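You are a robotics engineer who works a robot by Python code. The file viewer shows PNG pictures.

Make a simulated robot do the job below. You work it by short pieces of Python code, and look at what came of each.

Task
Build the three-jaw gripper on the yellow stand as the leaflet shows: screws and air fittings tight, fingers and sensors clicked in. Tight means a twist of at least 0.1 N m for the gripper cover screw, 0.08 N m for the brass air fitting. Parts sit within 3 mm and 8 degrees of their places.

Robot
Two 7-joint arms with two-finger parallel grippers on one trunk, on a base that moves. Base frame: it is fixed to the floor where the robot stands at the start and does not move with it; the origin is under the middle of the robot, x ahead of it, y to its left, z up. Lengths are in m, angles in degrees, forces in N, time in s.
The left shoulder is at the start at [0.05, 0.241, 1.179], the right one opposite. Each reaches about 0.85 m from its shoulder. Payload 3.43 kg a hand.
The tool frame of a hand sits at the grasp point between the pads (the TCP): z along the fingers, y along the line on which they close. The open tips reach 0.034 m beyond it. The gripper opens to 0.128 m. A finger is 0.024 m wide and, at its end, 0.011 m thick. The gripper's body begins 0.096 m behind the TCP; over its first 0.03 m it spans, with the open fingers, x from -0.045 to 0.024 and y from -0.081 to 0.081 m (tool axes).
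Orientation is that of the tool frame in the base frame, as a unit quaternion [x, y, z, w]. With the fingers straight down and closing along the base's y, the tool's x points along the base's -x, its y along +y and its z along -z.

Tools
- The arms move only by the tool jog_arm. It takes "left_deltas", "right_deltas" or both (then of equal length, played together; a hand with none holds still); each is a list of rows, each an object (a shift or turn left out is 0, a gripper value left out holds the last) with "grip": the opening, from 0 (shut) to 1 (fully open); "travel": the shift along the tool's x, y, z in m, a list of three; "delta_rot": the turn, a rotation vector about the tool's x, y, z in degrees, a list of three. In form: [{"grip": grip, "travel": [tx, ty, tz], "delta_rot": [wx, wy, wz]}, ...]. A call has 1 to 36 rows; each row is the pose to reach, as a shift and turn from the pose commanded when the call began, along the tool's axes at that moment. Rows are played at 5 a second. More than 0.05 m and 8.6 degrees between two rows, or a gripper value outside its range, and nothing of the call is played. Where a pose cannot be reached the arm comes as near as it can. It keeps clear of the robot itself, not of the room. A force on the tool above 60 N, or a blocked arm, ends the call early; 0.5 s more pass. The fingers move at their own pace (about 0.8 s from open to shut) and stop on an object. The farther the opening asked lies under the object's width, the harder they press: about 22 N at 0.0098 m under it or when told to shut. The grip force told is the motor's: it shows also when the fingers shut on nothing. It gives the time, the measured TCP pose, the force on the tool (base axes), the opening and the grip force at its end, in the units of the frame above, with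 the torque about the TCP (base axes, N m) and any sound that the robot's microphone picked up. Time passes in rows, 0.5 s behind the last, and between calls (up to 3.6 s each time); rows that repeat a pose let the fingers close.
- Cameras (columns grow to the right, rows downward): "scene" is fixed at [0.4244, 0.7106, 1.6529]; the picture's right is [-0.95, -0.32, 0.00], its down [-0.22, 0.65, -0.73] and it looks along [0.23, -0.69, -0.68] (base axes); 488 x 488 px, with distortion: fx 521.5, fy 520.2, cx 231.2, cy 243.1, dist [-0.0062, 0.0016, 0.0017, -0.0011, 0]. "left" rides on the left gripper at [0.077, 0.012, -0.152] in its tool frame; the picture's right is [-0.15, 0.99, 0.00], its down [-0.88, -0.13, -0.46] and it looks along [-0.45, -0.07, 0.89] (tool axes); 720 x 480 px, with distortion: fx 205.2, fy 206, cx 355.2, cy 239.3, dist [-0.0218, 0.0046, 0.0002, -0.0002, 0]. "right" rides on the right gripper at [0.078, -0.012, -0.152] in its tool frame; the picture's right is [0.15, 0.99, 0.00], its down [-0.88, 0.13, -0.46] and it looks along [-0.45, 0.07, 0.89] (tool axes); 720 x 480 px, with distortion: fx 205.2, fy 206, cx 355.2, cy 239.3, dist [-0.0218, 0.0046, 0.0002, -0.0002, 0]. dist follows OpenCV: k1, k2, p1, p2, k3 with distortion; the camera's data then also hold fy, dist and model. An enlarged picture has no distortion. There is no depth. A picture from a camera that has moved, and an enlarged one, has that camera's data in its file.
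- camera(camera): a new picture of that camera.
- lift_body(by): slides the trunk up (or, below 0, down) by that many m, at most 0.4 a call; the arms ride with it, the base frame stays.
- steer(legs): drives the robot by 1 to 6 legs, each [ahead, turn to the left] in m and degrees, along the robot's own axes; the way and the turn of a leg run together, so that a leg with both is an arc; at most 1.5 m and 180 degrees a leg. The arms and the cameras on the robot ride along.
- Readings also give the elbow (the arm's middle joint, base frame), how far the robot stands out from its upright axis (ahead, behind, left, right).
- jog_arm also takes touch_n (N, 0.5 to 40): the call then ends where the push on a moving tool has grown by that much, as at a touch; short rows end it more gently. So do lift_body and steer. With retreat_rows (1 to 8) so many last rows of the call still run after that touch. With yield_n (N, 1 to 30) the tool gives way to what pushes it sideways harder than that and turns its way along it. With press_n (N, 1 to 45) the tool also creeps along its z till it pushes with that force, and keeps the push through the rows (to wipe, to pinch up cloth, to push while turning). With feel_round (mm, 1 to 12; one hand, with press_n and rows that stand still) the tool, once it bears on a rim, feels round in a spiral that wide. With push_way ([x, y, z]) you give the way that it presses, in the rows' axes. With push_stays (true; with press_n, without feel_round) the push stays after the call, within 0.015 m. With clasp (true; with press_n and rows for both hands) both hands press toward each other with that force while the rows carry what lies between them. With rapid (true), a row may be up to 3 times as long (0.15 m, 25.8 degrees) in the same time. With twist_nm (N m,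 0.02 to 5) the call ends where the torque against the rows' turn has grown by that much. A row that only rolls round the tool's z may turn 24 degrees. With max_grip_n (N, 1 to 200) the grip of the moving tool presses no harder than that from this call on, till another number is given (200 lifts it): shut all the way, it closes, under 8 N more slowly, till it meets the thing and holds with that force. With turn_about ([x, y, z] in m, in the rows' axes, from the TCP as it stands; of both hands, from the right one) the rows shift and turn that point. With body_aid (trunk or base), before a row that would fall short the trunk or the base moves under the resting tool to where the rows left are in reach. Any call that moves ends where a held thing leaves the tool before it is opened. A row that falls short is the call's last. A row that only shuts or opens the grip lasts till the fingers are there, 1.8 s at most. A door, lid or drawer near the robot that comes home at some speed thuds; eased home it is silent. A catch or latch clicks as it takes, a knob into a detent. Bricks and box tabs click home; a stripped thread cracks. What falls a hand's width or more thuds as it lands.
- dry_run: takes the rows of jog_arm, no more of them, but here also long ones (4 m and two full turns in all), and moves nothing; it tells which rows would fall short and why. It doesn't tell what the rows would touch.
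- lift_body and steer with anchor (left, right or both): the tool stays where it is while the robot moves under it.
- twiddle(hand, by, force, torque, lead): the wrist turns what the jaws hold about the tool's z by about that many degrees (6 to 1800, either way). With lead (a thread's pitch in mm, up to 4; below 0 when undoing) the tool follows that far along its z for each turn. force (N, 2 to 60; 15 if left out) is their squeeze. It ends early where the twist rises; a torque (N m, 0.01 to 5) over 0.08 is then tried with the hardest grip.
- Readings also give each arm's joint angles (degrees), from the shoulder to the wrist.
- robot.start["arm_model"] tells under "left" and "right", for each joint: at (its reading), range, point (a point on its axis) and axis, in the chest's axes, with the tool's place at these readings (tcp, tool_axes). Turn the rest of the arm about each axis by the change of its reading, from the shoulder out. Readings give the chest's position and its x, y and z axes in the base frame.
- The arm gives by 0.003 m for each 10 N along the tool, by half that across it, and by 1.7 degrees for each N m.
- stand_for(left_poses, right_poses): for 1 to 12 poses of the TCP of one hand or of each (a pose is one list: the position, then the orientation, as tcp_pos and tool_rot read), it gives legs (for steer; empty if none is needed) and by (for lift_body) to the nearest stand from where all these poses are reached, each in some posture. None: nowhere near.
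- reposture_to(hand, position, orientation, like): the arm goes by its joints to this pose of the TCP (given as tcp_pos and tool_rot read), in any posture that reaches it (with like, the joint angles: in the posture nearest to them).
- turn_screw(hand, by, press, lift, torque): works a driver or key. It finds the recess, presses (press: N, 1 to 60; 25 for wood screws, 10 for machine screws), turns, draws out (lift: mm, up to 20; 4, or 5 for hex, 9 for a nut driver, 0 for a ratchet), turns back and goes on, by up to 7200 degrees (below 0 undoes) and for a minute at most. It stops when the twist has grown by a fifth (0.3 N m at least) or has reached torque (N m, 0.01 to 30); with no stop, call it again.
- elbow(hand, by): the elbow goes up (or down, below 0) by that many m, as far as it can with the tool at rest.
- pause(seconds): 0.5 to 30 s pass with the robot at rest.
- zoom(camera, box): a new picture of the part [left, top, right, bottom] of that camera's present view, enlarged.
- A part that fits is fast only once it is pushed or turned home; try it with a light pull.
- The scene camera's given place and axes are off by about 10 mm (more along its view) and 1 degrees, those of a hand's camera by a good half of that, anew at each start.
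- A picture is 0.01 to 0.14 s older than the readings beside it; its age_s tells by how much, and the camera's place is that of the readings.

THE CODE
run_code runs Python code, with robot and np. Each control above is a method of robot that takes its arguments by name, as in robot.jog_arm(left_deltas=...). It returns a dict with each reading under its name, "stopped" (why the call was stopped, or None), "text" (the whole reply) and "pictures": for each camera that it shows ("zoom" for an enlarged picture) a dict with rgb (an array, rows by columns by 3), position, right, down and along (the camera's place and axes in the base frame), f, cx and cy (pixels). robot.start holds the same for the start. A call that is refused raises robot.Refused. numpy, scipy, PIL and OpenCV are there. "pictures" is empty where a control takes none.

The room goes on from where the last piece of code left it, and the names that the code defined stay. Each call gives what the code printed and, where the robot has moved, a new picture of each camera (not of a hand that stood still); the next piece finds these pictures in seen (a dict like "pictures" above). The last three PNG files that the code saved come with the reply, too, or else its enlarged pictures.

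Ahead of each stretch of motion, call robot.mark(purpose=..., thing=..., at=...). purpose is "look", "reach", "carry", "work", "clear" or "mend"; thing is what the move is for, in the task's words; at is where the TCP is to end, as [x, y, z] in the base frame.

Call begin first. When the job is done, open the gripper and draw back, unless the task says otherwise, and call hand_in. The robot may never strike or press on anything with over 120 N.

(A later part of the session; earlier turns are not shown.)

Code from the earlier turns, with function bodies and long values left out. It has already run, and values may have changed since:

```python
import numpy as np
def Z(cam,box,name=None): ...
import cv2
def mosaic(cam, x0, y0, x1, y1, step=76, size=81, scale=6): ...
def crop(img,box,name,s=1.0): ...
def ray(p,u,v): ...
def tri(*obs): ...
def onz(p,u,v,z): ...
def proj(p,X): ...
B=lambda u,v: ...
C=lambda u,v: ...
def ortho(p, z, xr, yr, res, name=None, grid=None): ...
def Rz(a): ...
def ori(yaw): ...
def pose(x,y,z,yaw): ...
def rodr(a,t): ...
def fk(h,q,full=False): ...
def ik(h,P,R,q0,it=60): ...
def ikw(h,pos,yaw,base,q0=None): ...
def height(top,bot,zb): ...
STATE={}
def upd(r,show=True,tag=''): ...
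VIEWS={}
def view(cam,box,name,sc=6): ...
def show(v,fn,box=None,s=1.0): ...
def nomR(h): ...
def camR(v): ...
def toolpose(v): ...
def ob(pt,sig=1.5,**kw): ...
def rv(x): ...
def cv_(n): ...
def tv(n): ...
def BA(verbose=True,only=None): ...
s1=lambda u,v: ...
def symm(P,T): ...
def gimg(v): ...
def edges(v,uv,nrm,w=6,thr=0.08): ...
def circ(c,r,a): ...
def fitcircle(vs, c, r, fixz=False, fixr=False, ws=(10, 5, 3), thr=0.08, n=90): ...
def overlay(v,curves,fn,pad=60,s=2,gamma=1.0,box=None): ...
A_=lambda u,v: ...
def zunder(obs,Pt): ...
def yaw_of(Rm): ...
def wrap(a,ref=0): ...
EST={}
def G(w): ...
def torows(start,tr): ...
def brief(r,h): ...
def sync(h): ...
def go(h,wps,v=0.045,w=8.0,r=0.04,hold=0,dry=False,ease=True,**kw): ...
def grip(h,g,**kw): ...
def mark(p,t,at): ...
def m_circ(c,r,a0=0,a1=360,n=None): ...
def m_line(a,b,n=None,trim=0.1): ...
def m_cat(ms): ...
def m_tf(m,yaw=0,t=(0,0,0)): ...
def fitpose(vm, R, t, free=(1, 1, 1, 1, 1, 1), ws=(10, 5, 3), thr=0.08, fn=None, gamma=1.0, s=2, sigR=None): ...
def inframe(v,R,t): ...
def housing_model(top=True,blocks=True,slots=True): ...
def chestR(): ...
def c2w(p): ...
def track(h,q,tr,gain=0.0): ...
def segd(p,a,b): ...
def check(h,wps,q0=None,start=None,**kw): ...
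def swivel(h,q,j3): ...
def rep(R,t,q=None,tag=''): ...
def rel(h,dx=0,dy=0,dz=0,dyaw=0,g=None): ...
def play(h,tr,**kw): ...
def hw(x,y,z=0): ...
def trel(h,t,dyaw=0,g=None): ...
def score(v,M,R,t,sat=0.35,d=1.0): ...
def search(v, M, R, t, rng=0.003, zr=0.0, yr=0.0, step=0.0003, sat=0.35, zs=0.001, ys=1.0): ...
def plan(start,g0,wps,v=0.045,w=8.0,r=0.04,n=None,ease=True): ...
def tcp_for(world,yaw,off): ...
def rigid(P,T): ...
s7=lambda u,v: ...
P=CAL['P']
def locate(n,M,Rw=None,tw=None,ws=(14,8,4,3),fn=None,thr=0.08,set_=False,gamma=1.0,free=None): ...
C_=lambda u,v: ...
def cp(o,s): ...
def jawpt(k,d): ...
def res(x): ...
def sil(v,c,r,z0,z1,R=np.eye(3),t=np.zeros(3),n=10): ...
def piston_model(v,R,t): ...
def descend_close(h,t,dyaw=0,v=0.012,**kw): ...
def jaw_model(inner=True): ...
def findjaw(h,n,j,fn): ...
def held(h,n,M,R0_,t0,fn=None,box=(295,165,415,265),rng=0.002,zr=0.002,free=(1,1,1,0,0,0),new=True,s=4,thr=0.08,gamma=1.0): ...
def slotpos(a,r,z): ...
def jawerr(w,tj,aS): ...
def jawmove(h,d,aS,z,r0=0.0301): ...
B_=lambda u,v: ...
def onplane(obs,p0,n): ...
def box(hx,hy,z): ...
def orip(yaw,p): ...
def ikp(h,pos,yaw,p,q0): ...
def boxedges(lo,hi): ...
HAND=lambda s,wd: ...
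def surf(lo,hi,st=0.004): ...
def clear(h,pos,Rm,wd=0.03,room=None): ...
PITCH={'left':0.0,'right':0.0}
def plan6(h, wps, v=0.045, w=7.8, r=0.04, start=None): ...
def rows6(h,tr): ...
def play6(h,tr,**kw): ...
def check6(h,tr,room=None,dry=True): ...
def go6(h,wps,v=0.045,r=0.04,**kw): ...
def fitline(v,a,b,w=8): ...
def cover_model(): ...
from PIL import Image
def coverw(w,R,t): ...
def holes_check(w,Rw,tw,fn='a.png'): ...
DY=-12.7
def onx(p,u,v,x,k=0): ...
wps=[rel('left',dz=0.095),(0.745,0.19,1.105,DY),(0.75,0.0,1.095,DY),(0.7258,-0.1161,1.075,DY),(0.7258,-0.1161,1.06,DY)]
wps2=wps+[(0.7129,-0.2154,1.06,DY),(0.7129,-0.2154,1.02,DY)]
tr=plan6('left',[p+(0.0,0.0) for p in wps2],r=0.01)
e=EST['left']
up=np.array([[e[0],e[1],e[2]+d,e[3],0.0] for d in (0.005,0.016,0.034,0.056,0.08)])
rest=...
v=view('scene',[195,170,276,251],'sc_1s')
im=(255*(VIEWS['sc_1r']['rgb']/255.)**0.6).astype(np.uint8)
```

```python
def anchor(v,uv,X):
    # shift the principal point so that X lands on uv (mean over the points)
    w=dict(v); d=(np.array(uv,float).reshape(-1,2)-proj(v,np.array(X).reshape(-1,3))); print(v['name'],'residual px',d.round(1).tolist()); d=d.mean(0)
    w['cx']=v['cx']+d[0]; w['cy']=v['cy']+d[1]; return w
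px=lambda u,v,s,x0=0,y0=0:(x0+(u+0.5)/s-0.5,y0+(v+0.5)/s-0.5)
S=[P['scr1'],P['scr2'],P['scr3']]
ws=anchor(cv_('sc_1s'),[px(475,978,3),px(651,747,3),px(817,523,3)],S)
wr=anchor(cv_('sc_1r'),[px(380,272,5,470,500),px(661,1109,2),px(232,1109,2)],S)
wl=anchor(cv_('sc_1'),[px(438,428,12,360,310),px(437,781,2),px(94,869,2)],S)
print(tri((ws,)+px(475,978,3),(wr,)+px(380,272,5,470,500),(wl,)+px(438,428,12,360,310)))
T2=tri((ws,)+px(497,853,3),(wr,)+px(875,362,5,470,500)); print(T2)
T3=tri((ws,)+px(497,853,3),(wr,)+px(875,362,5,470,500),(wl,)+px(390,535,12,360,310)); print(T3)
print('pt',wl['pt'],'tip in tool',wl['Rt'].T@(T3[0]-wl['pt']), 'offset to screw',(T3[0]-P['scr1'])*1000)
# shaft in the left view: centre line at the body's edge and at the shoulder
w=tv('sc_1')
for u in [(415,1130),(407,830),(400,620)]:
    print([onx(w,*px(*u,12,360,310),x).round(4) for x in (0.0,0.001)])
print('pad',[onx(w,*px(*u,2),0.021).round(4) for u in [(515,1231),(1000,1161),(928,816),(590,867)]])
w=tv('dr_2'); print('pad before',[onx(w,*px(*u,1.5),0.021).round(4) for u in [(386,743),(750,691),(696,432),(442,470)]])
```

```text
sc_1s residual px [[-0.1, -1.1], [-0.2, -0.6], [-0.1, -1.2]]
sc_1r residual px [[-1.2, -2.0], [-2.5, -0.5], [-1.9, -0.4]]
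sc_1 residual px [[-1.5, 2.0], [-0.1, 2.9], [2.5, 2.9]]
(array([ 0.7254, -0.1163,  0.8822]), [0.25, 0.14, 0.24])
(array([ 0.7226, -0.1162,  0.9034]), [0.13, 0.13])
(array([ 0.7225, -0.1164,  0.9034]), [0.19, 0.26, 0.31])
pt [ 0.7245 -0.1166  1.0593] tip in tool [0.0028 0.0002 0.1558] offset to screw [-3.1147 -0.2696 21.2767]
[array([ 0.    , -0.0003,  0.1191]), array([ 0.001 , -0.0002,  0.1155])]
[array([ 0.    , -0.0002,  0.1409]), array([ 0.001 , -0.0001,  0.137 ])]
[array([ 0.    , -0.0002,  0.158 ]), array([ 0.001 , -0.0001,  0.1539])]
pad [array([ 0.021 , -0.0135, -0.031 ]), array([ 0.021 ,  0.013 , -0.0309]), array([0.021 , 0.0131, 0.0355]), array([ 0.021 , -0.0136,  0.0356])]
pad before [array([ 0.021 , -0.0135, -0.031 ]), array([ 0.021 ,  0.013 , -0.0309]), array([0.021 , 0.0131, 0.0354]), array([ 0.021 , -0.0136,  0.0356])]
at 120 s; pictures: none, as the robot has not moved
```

```python
BIT=np.array([0.0028,0.0002,0.1558])
mark('reach','gripper cover screw',(0.7286,-0.1161,1.0365))
EST['left'][:3]=wl['pt']
r=go('left',[rel('left',0.0031,0.0003,-0.0155)],v=0.008)
v=view('scene',[195,170,276,251],'sc_2s'); 
v=view('right',[490,160,610,240],'sc_2r')
v=view('left',[290,140,410,220],'sc_2')
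def tri_img(names,X,r=(45,70,45),s=(6,4,6),fn='a.png',g=0.7):
    ims=[];info=[]
    for n,rr,ss in zip(names,r,s):
        w=cv_(n); u=proj(w,X).astype(int); im=np.pad(w['rgb'],((200,200),(200,200),(0,0)))[200+u[1]-rr:200+u[1]+rr,200+u[0]-rr:200+u[0]+rr]
        im=cv2.resize((255*(im/255.)**g).astype(np.uint8),(600,600),interpolation=cv2.INTER_CUBIC); ims.append(im); info.append((u[0]-rr,u[1]-rr,300/rr))
    Image.fromarray(np.hstack(ims)).save(fn); return info
INFO=tri_img(['sc_2s','sc_2r','sc_2'],P['scr1'])
```

```text
t 120.5 | stopped: None
  left tcp [0.7282, -0.1165, 1.0442] yaw -12.86 tilt [ 0.21 -0.14] est [  0.7276  -0.1163   1.0438 -12.7   ] F [-0.4, -0.5, -3.3] T [-0.02, 0.0, 0.01] w 0.0418 gf 22.2 q [111.2, 4.2, -101.1, 74.3, -67.2, 87.0, -116.8]
  >> left joints allow a turn about the tool's z of: [50.0, -290.0]
at 121 s; pictures: scene, left, a.png
```

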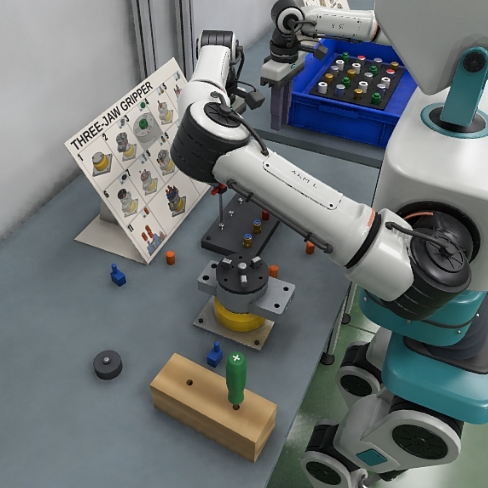

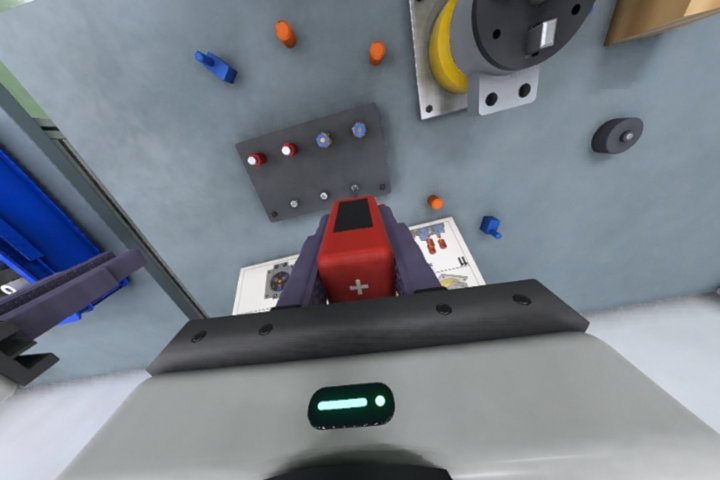

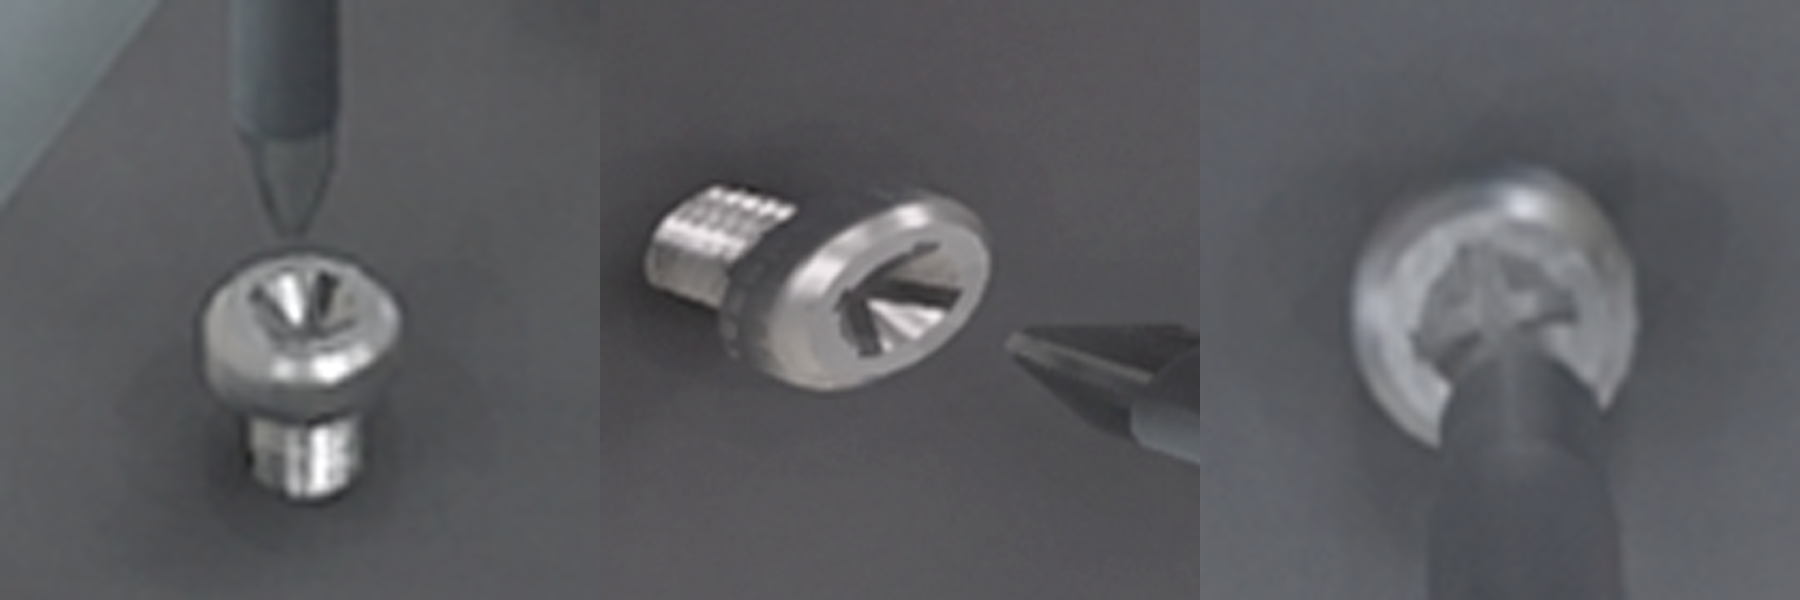

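```python
def rel3(names,info,ref,pt,X):
    obs=[]
    for k,(n,i,a,b) in enumerate(zip(names,info,ref,pt)):
        if a is None: continue
        f=lambda u:px(u[0]-600*k,u[1],i[2],i[0],i[1])
        w=cv_(n); d=np.array(f(a))-proj(w,X); w['cx']+=d[0]; w['cy']+=d[1]; obs.append((w,)+f(b))
    T,res=tri(*obs); print('offset mm',((T-X)*1000).round(2),res); return T
rel3(['sc_2s','sc_2r','sc_2'],INFO,[(299,300),(900,300),None],[(292,232),(1013,340),None],P['scr1'])
wl=cv_('sc_2'); print('by kinematics',(wl['pt']+wl['Rt']@BIT-P['scr1'])*1000)
```

```text
offset mm [0.31 0.67 5.64] [0.22, 0.22]
by kinematics [0.2235 0.5025 7.0037]
at 121 s; pictures: none, as the robot has not moved
```

```python
mark('work','gripper cover screw',(0.7283,-0.1165,1.055))
r=robot.turn_screw(hand='left',by=360,press=6,lift=20); upd(r,False); brief(r,'left'); sync('left')
v=view('scene',[195,170,276,251],'sc_3s'); 
v=view('right',[490,160,640,250],'sc_3r')
v=view('left',[290,140,410,220],'sc_3')
wl=cv_('sc_3'); tipw=wl['pt']+wl['Rt']@BIT; print(tipw)
INFO=tri_img(['sc_3s','sc_3r','sc_3'],tipw-[0,0,0.008],r=(80,130,45))
```

```text
t 213.7 | stopped: the bit has found no recess
  left tcp [0.7232, -0.1151, 1.0376] yaw 52.98 tilt [0.98 1.13] est [  0.7276  -0.1163   1.0438 -12.7   ] F [-1.1, -0.5, -1.9] T [-0.01, 0.01, 0.0] w 0.0418 gf 22.7 q [113.1, 3.4, -104.6, 75.8, -65.3, 84.7, -50.5]
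  >> turned: 0.0
  >> stopped: the bit has found no recess
[ 0.7234 -0.1143  0.8821]
at 214 s; pictures: scene, left, a.png
```

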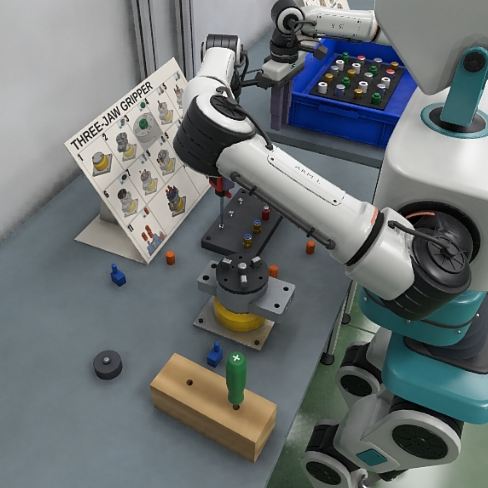

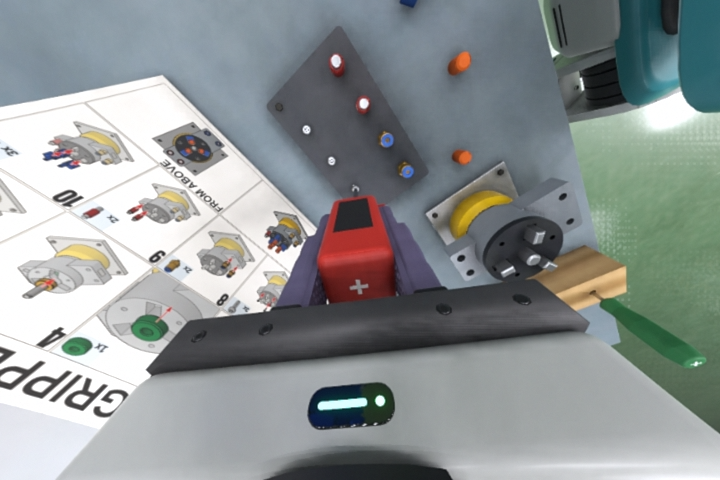

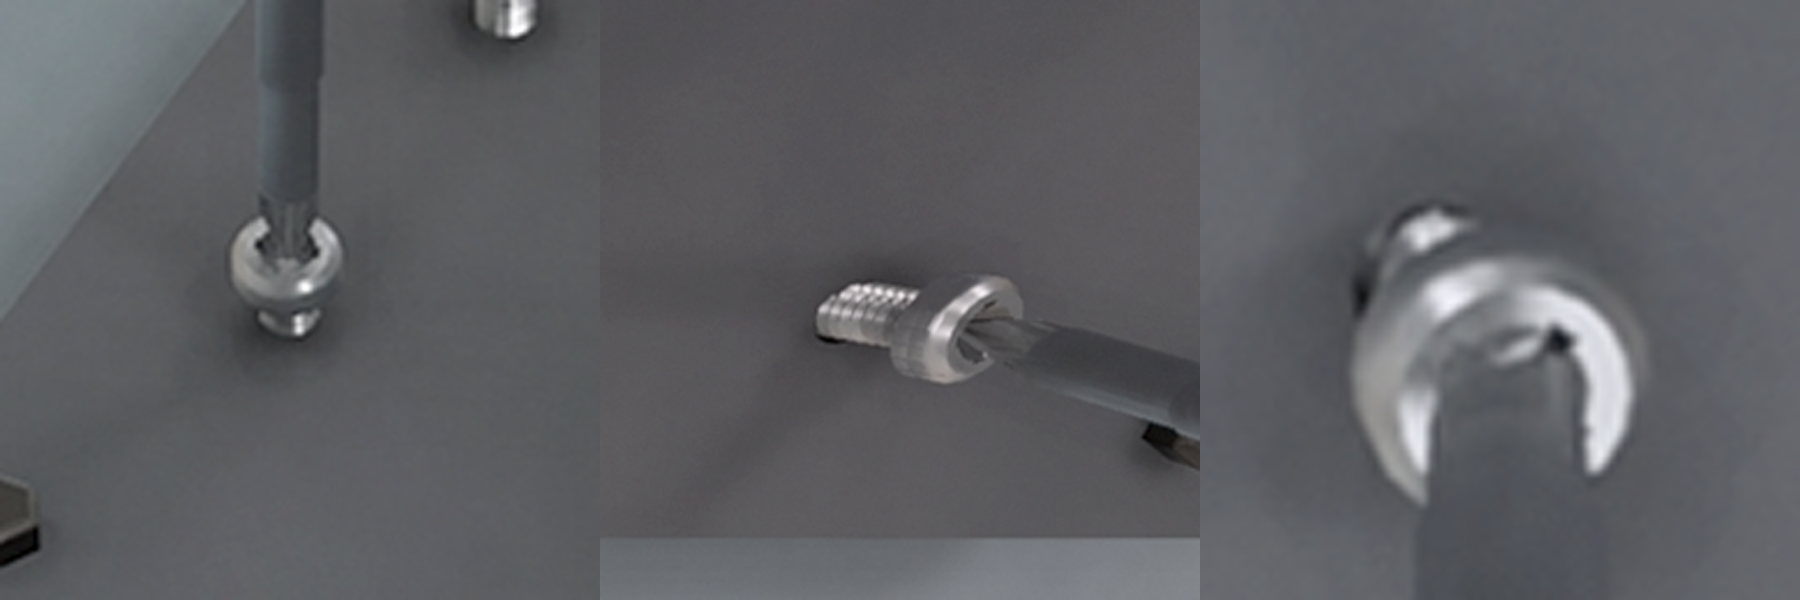

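```python
print(r['text'])
INFO=tri_img(['sc_3s','sc_3r','sc_3'],tipw-[0,0,0.003],r=(40,60,40),fn='a.png',g=0.8)
show(VIEWS['sc_3r'],'b.png',s=2)
v=view('left',[290,150,430,330],'dr_3'); show(v,'c.png',s=1.5)
```

```text
time_s: 213.7
left_tcp_pos: [0.7232, -0.1151, 1.0376]
left_tool_rot: [-0.446, 0.895, 0.005, 0.012]
left_ft_force: [-1.1, -0.5, -1.9]
left_torque: [-0.01, 0.01, 0.0]
left_gripper_width: 0.0418
left_finger_force: 22.7
left_joint angles: [113.1, 3.4, -104.6, 75.8, -65.3, 84.7, -50.5]
left_elbow: [0.6286, 0.1664, 1.296]
right_tcp_pos: [0.6794, -0.4288, 0.9993]
right_tool_rot: [0.133, 0.991, -0.002, 0.001]
right_ft_force: [0.6, 0.1, 0.5]
right_torque: [0.0, 0.0, 0.0]
right_gripper_width: 0.0265
right_finger_force: 0.1
right_joint angles: [91.0, 60.2, -81.2, 96.1, -88.6, 99.6, -137.2]
right_elbow: [0.4063, -0.546, 1.1863]
trunk travel left (down, up): [-0.351, 0.05]
robot x, y, heading: [0.263, -0.0191, -8.3]
stands out: [0.537, 0.28, 0.304, 0.565]
chest position: [0.2622, -0.02, 1.1794]
chest axes: [[0.989, -0.1482, -0.0003], [0.1482, 0.989, 0.0], [0.0002, 0.0, 1.0]]
turned: 0.0
stopped: the bit has found no recess
at 214 s; pictures: a.png, b.png, c.png
```

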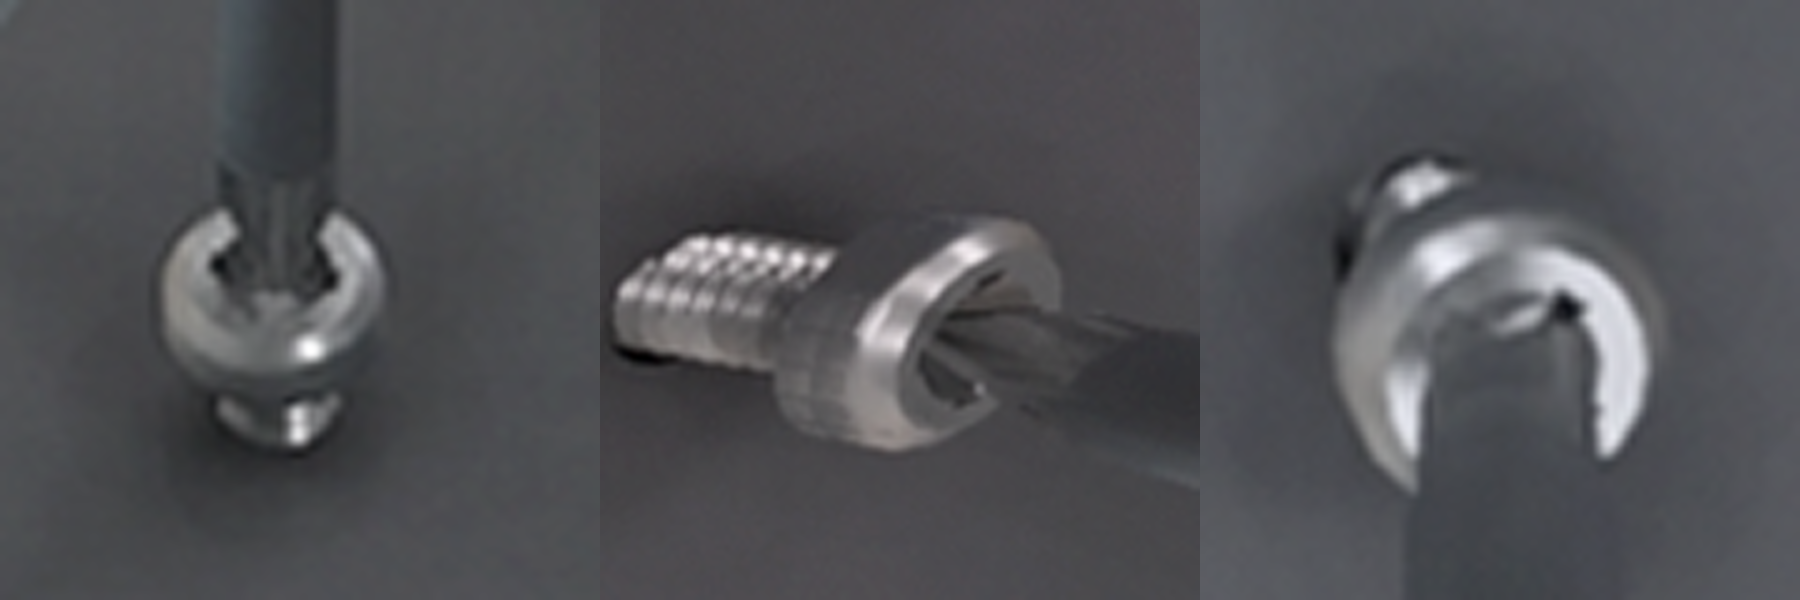

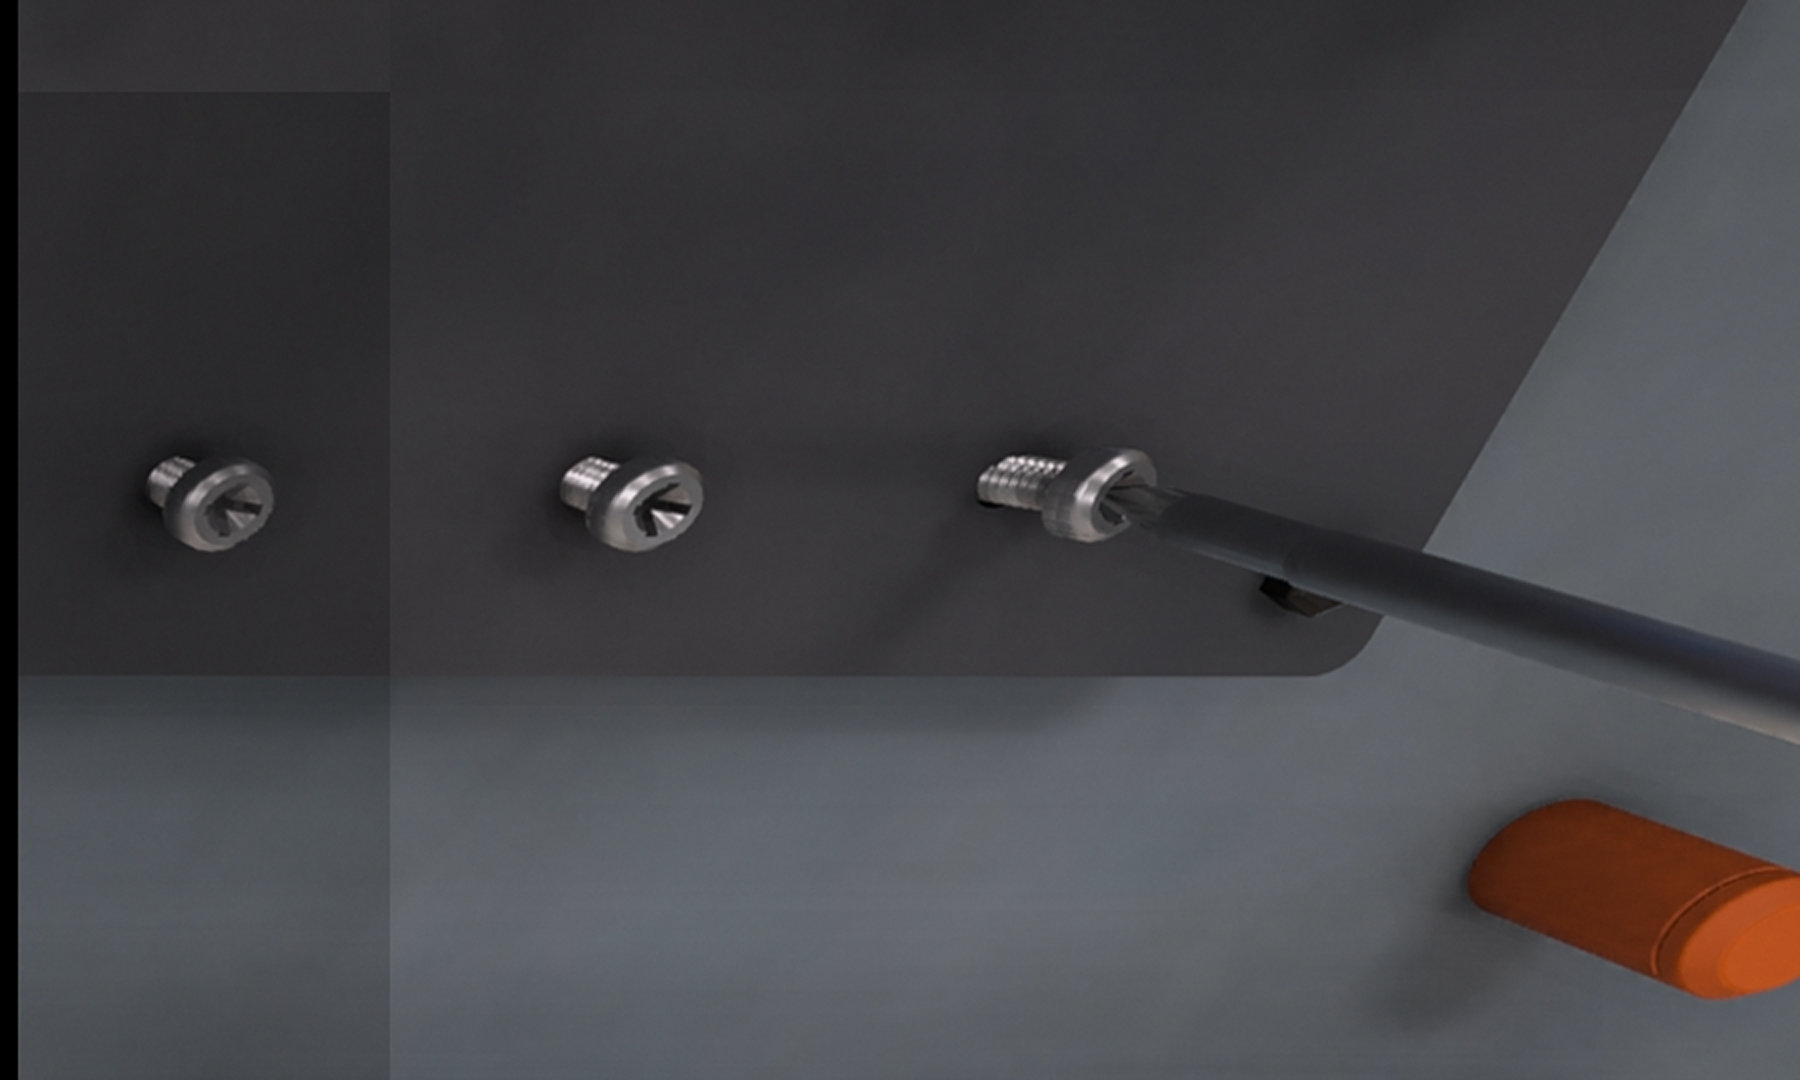

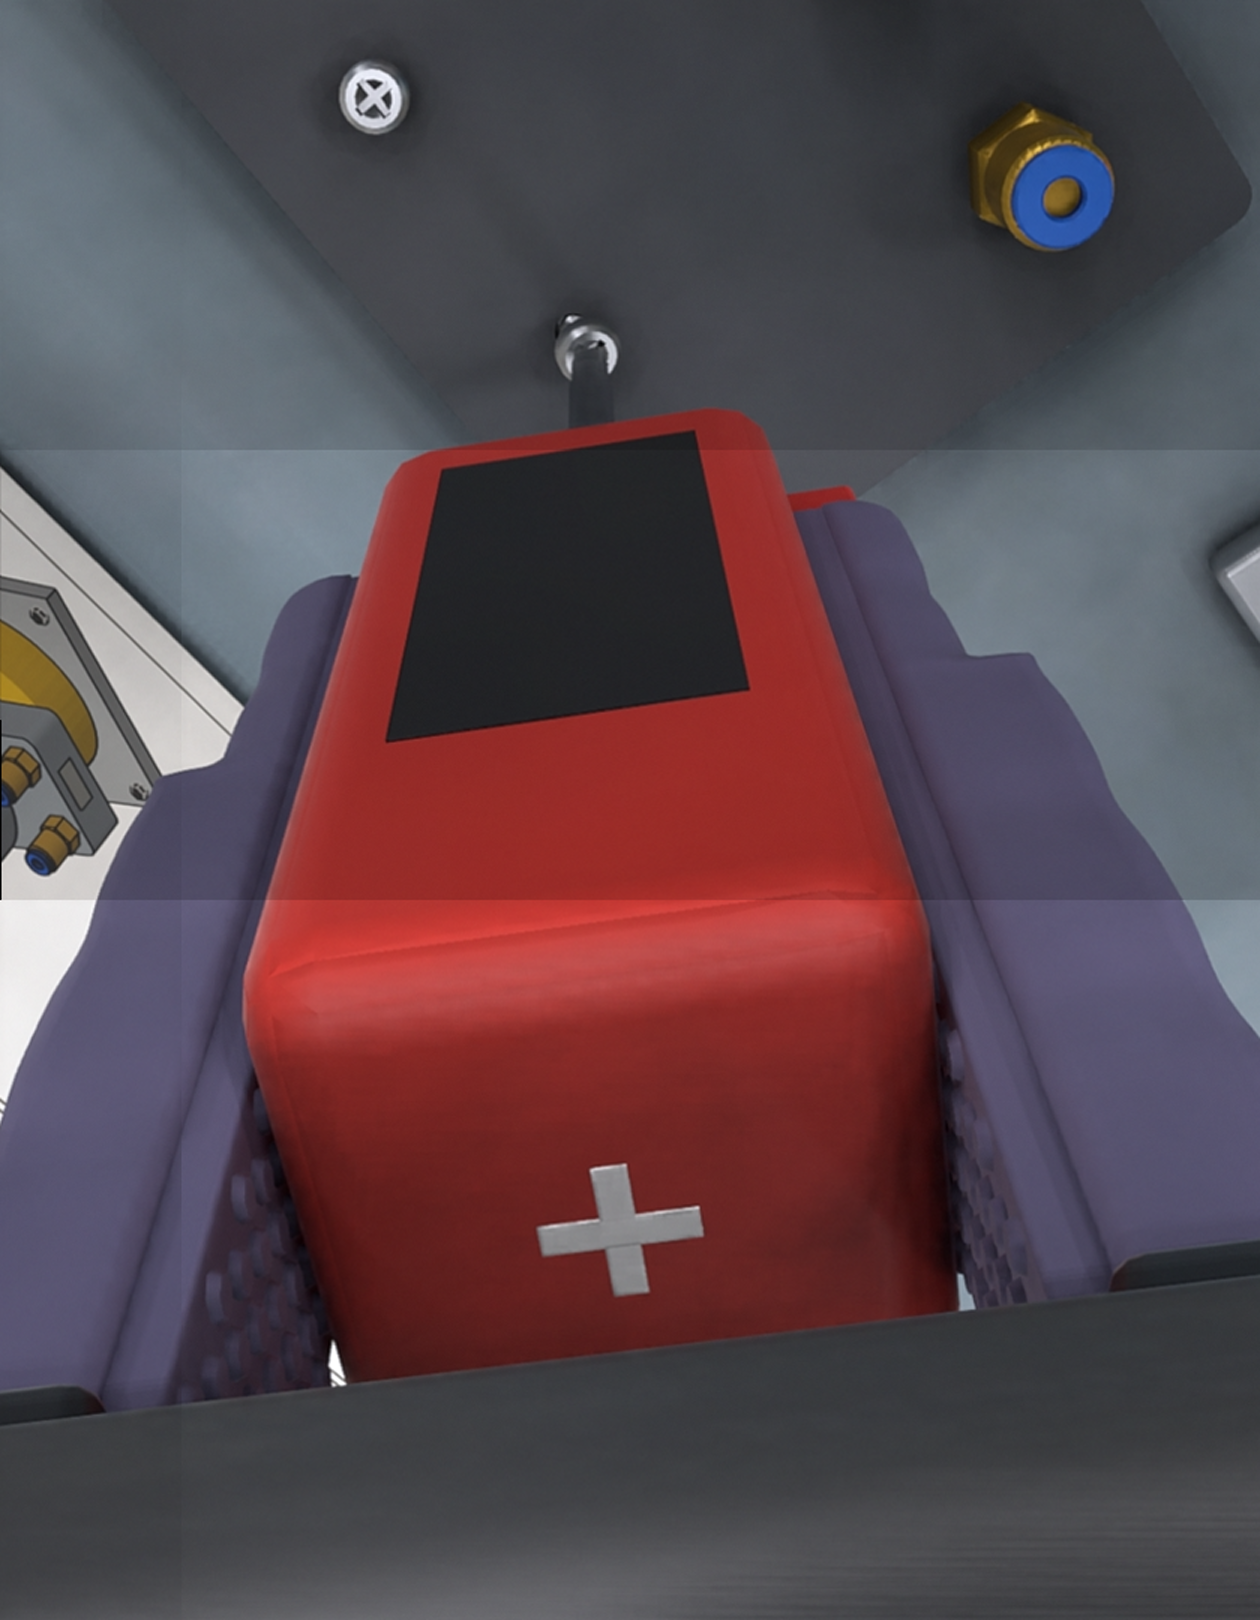

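```python
def up(k,u): i=INFO[k]; return px(u[0]-600*k,u[1],i[2],i[0],i[1])
ws=cv_('sc_3s'); ws['cx']+=-0.1; ws['cy']+=-1.0
wr=anchor(cv_('sc_3r'),[px(661,509,2),px(232,509,2)],S[1:])
wl=anchor(cv_('dr_3'),[px(374,98,1.5),px(1062,198,1.5)],[S[1],P['fit1']])
wl3=cv_('sc_3'); d=cv_('dr_3'); wl3['cx']+=wl['cx']-d['cx']; wl3['cy']+=wl['cy']-d['cy']
H=tri((ws,)+up(0,(277,262)),(wr,)+up(1,(980,325)),(wl3,)+up(2,(1525,368))); print('head',H,(H[0]-P['scr1'])*1000)
# shoulder of the bit (end of the round part)
B=tri((ws,)+up(0,(279,150)),(wr,)+up(1,(1120,380))); print('bit shoulder',B,(B[0]-P['scr1'])*1000)
print('tool',wl['pt'],np.degrees(wl['Rt'][:2,2]),'tip kin',(wl['pt']+wl['Rt']@BIT-P['scr1'])*1000)
ax=wl['Rt']@np.array([0.017,0.002,1]); print('driver axis lean',np.degrees(ax[:2]))
```

```text
sc_3r residual px [[-2.5, -0.4], [-1.8, -0.3]]
dr_3 residual px [[-0.7, -1.7], [0.5, -1.6]]
head (array([ 0.7241, -0.1129,  0.8822]), [0.32, 0.43, 0.12]) [-1.5671  3.1862  0.0235]
bit shoulder (array([ 0.7242, -0.1134,  0.8892]), [0.16, 0.16]) [-1.4632  2.6748  7.0733]
tool [ 0.7231 -0.1148  1.038 ] [0.7773 0.9575] tip kin [-2.2406  1.8022  0.0033]
driver axis lean [0.0998 0.2488]
at 214 s; pictures: none, as the robot has not moved
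```

```python
PITCH['left']=-1.2
EST['left']=np.r_[wl['pt'],53.0]
mark('mend','gripper cover screw',(0.7247,-0.1176,1.038))
r=go6('left',[rel('left',0.0015,-0.0029,0.0002)],v=0.002)
def look3(tag,X,r=(50,75,45),rb=[490,160,640,250],sb=[195,170,276,251]):
    global INFO,NAMES
    view('scene',sb,tag+'s'); view('right',rb,tag+'r'); view('left',[295,140,415,220],tag)
    NAMES=[tag+'s',tag+'r',tag]; INFO=tri_img(NAMES,X,r=r,g=0.8)
    wl=cv_(tag); print('tip kin',(wl['pt']+wl['Rt']@BIT).round(4),((wl['pt']+wl['Rt']@BIT-X)*1000).round(1),'axis lean',np.degrees((wl['Rt']@np.array([0.017,0.002,1]))[:2]).round(2))
look3('sc_4',P['scr1'])
```

```text
t 214.4 | stopped: None
  left tcp [0.7248, -0.1162, 1.0383] yaw 52.98 tilt [0.98 1.13] est [ 0.7246 -0.1177  1.0382 53.    ] F [0.0, 0.0, -4.2] T [0.02, 0.02, 0.0] w 0.0418 gf 22.0 q [112.9, 2.8, -104.6, 74.7, -65.3, 84.9, -50.8]
  >> left joints allow a turn about the tool's z of: [120.0, -240.0]
tip kin [ 0.7253 -0.1167  0.8826] [-0.3 -0.5  0.4] axis lean [0.12 0.39]
at 214 s; pictures: scene, left, a.png
```

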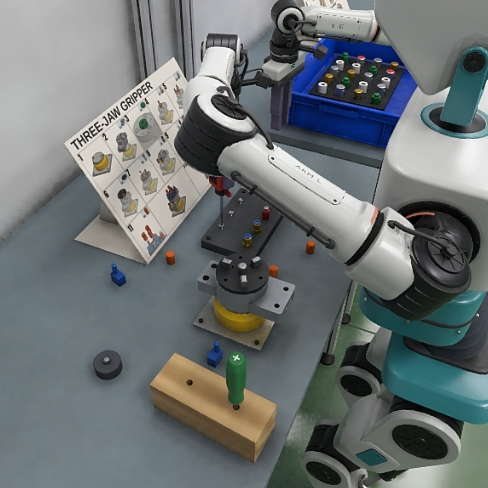

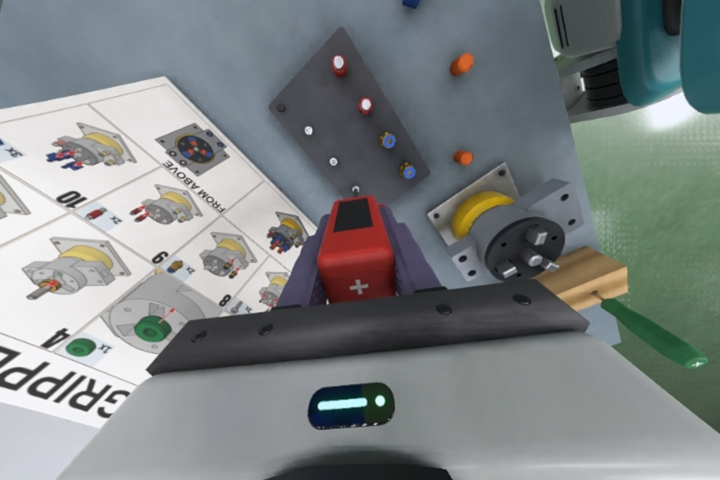

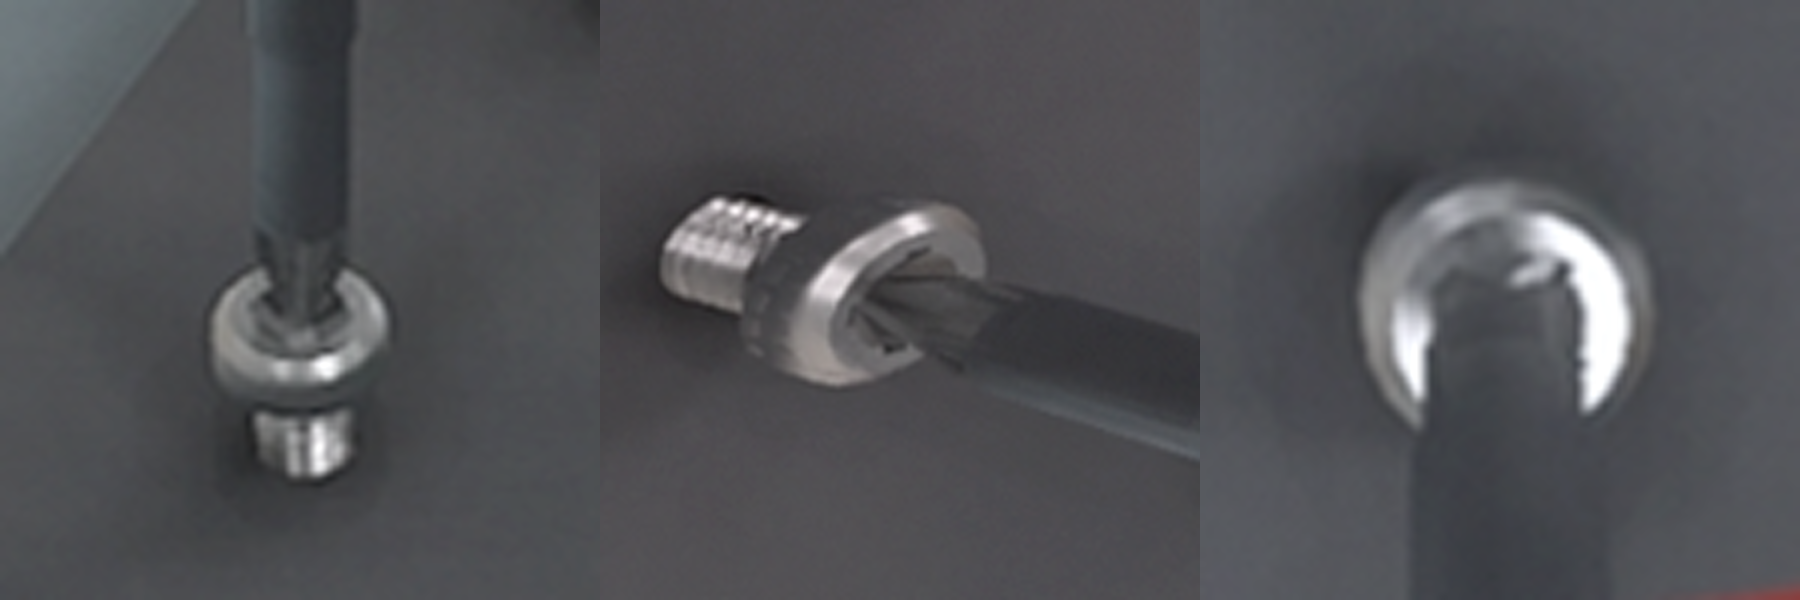

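```python
mark('work','gripper cover screw',(0.7247,-0.1172,1.036))
r=go6('left',[rel('left',0,0,-0.005)],v=0.001,touch_n=4)
look3('sc_5',P['scr1'])
```

```text
t 215.9 | stopped: stopped in row 5 (left hand): the force on the tool changed by as much as was asked; the commanded pose now lies on the row's line, as far along as the tool got
  left tcp [0.7245, -0.1185, 1.0365] yaw 52.98 tilt [0.98 1.13] est [ 0.7246 -0.1177  1.0365 53.    ] F [-0.5, 0.1, -2.8] T [0.02, 0.02, -0.03] w 0.0418 gf 22.1 q [112.8, 2.7, -104.6, 74.8, -65.5, 84.7, -50.7]
  >> left joints allow a turn about the tool's z of: [120.0, -240.0]
  >> stopped in row 5 (left hand): the force on the tool changed by as much as was asked; the commanded pose now lies on the row's line, as far along as the tool got
tip kin [ 0.7253 -0.1174  0.8803] [-0.4 -1.3 -1.8] axis lean [0.15 0.3 ]
at 216 s; pictures: scene, a.png
```

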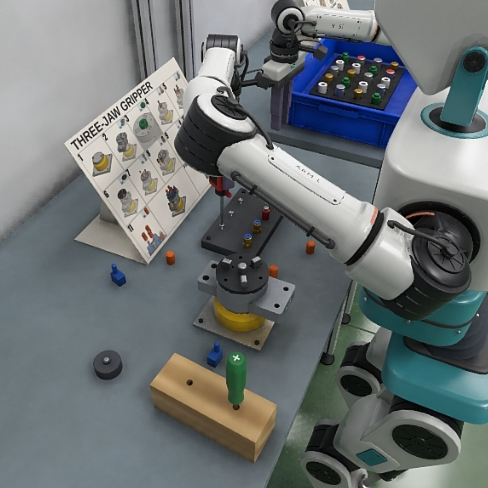

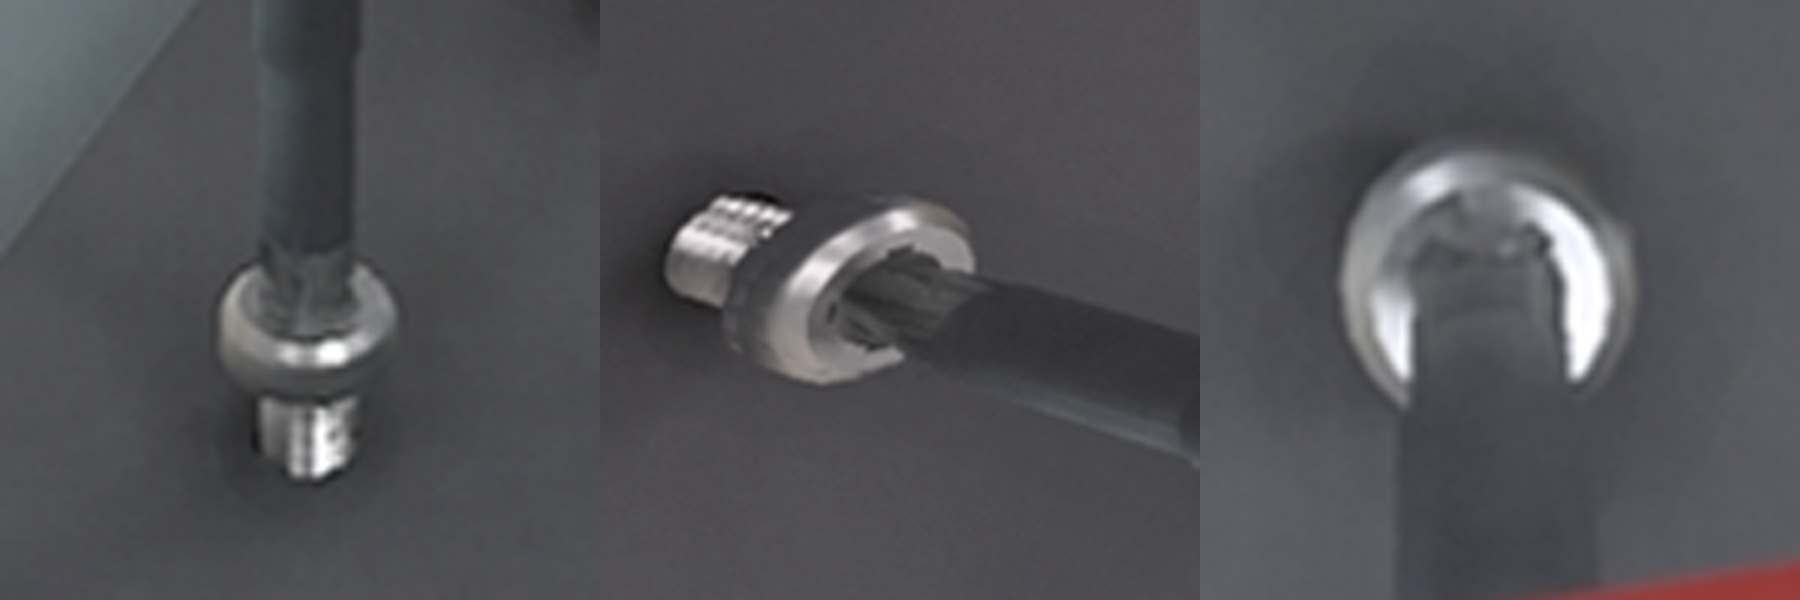

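```python
mark('carry','gripper cover screw',(0.7247,-0.1172,1.0565))
r=go6('left',[rel('left',0,0.0004,0.020)],v=0.005)
look3('sc_6',P['scr1']+[0,0,0.008],r=(90,140,45))
```

```text
t 217.4 | stopped: None
  left tcp [0.7256, -0.1157, 1.0565] yaw 52.98 tilt [0.98 1.13] est [ 0.7246 -0.1173  1.0565 53.    ] F [0.5, 1.3, -2.9] T [-0.03, -0.01, -0.02] w 0.0418 gf 22.2 q [114.3, 2.8, -103.3, 73.5, -64.4, 87.0, -51.6]
  >> left joints allow a turn about the tool's z of: [120.0, -240.0]
tip kin [ 0.726  -0.1162  0.9003] [ 0.4 -0.1 10.2] axis lean [0.16 0.25]
at 217 s; pictures: scene, left, a.png
```

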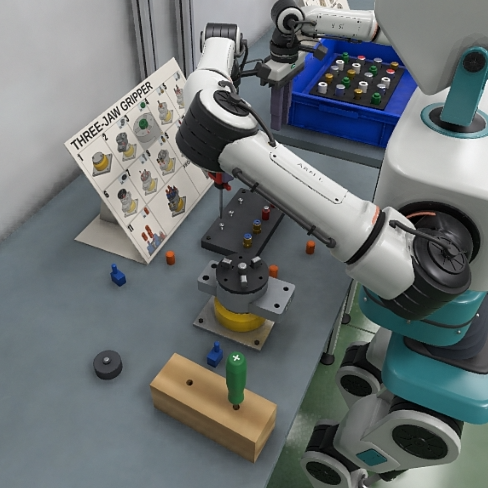

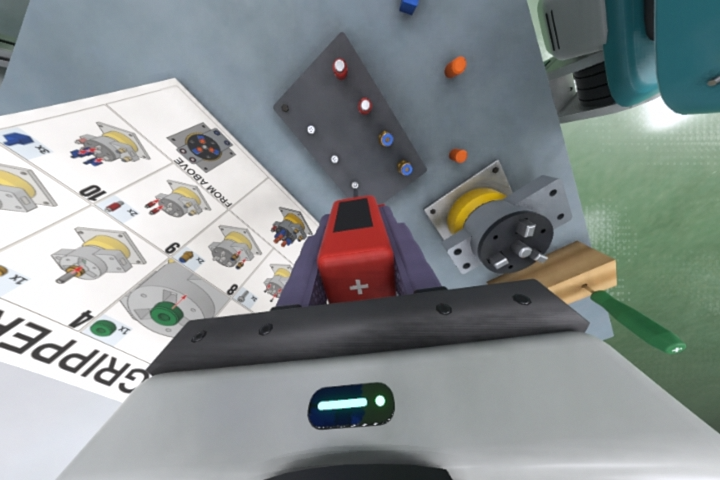

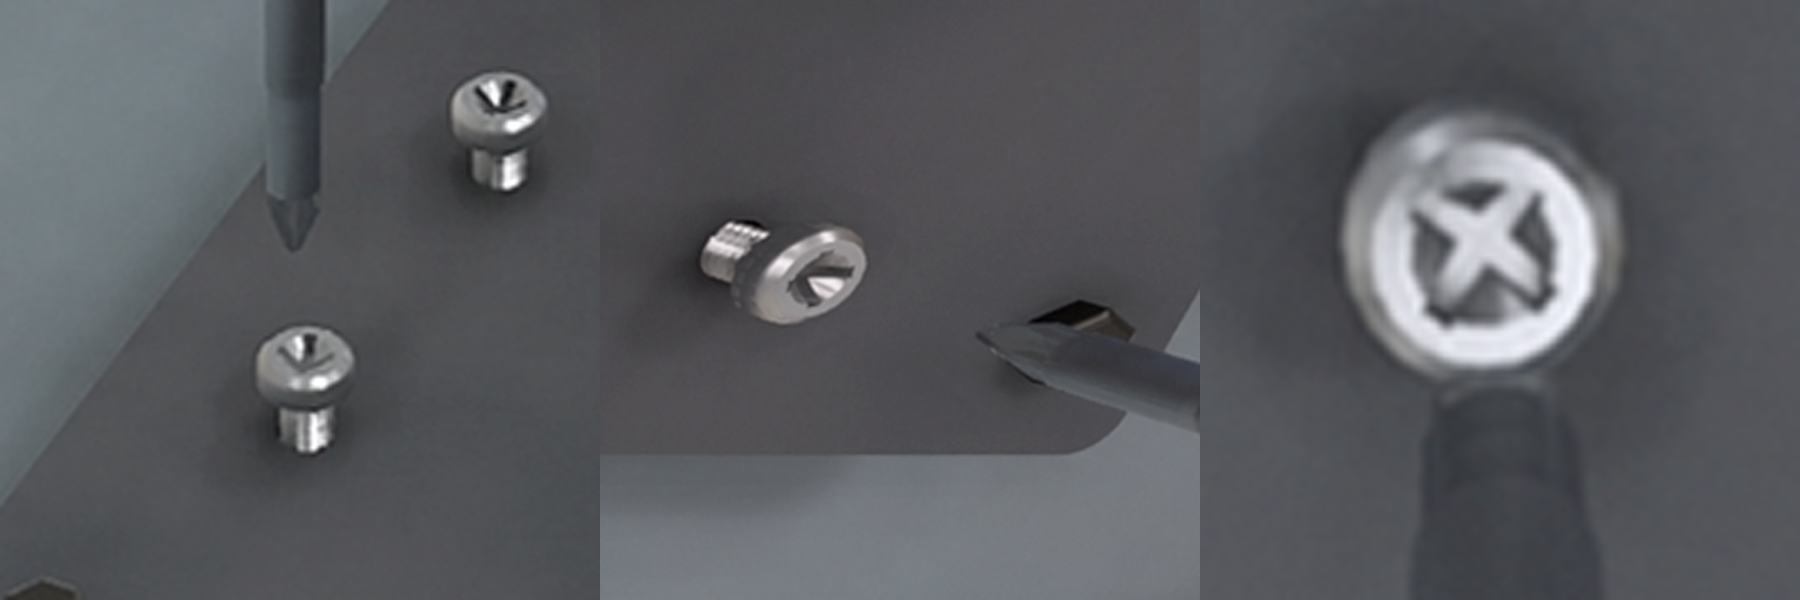

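```python
def enh(n,X,rr,size=600):
    w=cv_(n); u=proj(w,X).astype(int); im=np.pad(w['rgb'],((200,200),(200,200),(0,0)),mode='edge')[200+u[1]-rr:200+u[1]+rr,200+u[0]-rr:200+u[0]+rr].astype(float).mean(2)
    lo,hi=np.percentile(im,[1,99]); im=np.clip((im-lo)/(hi-lo),0,1)*255
    return cv2.resize(im.astype(np.uint8),(size,size),interpolation=cv2.INTER_CUBIC)
t6=np.array([0.726,-0.1162,0.9025]); t2=np.array([0.7259,-0.1155,0.891]); t1=np.array([0.7225,-0.1164,0.9065])
Image.fromarray(np.vstack([np.hstack([enh('sc_6s',t6,20),enh('sc_6r',t6,35),enh('sc_6',t6,25)]),np.hstack([enh('sc_2s',t2,20),enh('sc_2r',t2,35),enh('sc_2',t2,25)]),np.hstack([enh('sc_1s',t1,20),enh('sc_1r',t1,35),enh('sc_1',t1,25)])])).save('a.png')
for n in ('sc_6s','sc_6r','sc_6'):
    d=cv_(n)['position']-t6; print(n,'azimuth',np.degrees(np.arctan2(d[1],d[0])).round(1),'elev',np.degrees(np.arctan2(d[2],np.hypot(*d[:2]))).round(1))
```

```text
sc_6s azimuth 109.7 elev 40.6
sc_6r azimuth -113.0 elev 38.7
sc_6 azimuth -133.6 elev 75.2
at 217 s; pictures: a.png
```

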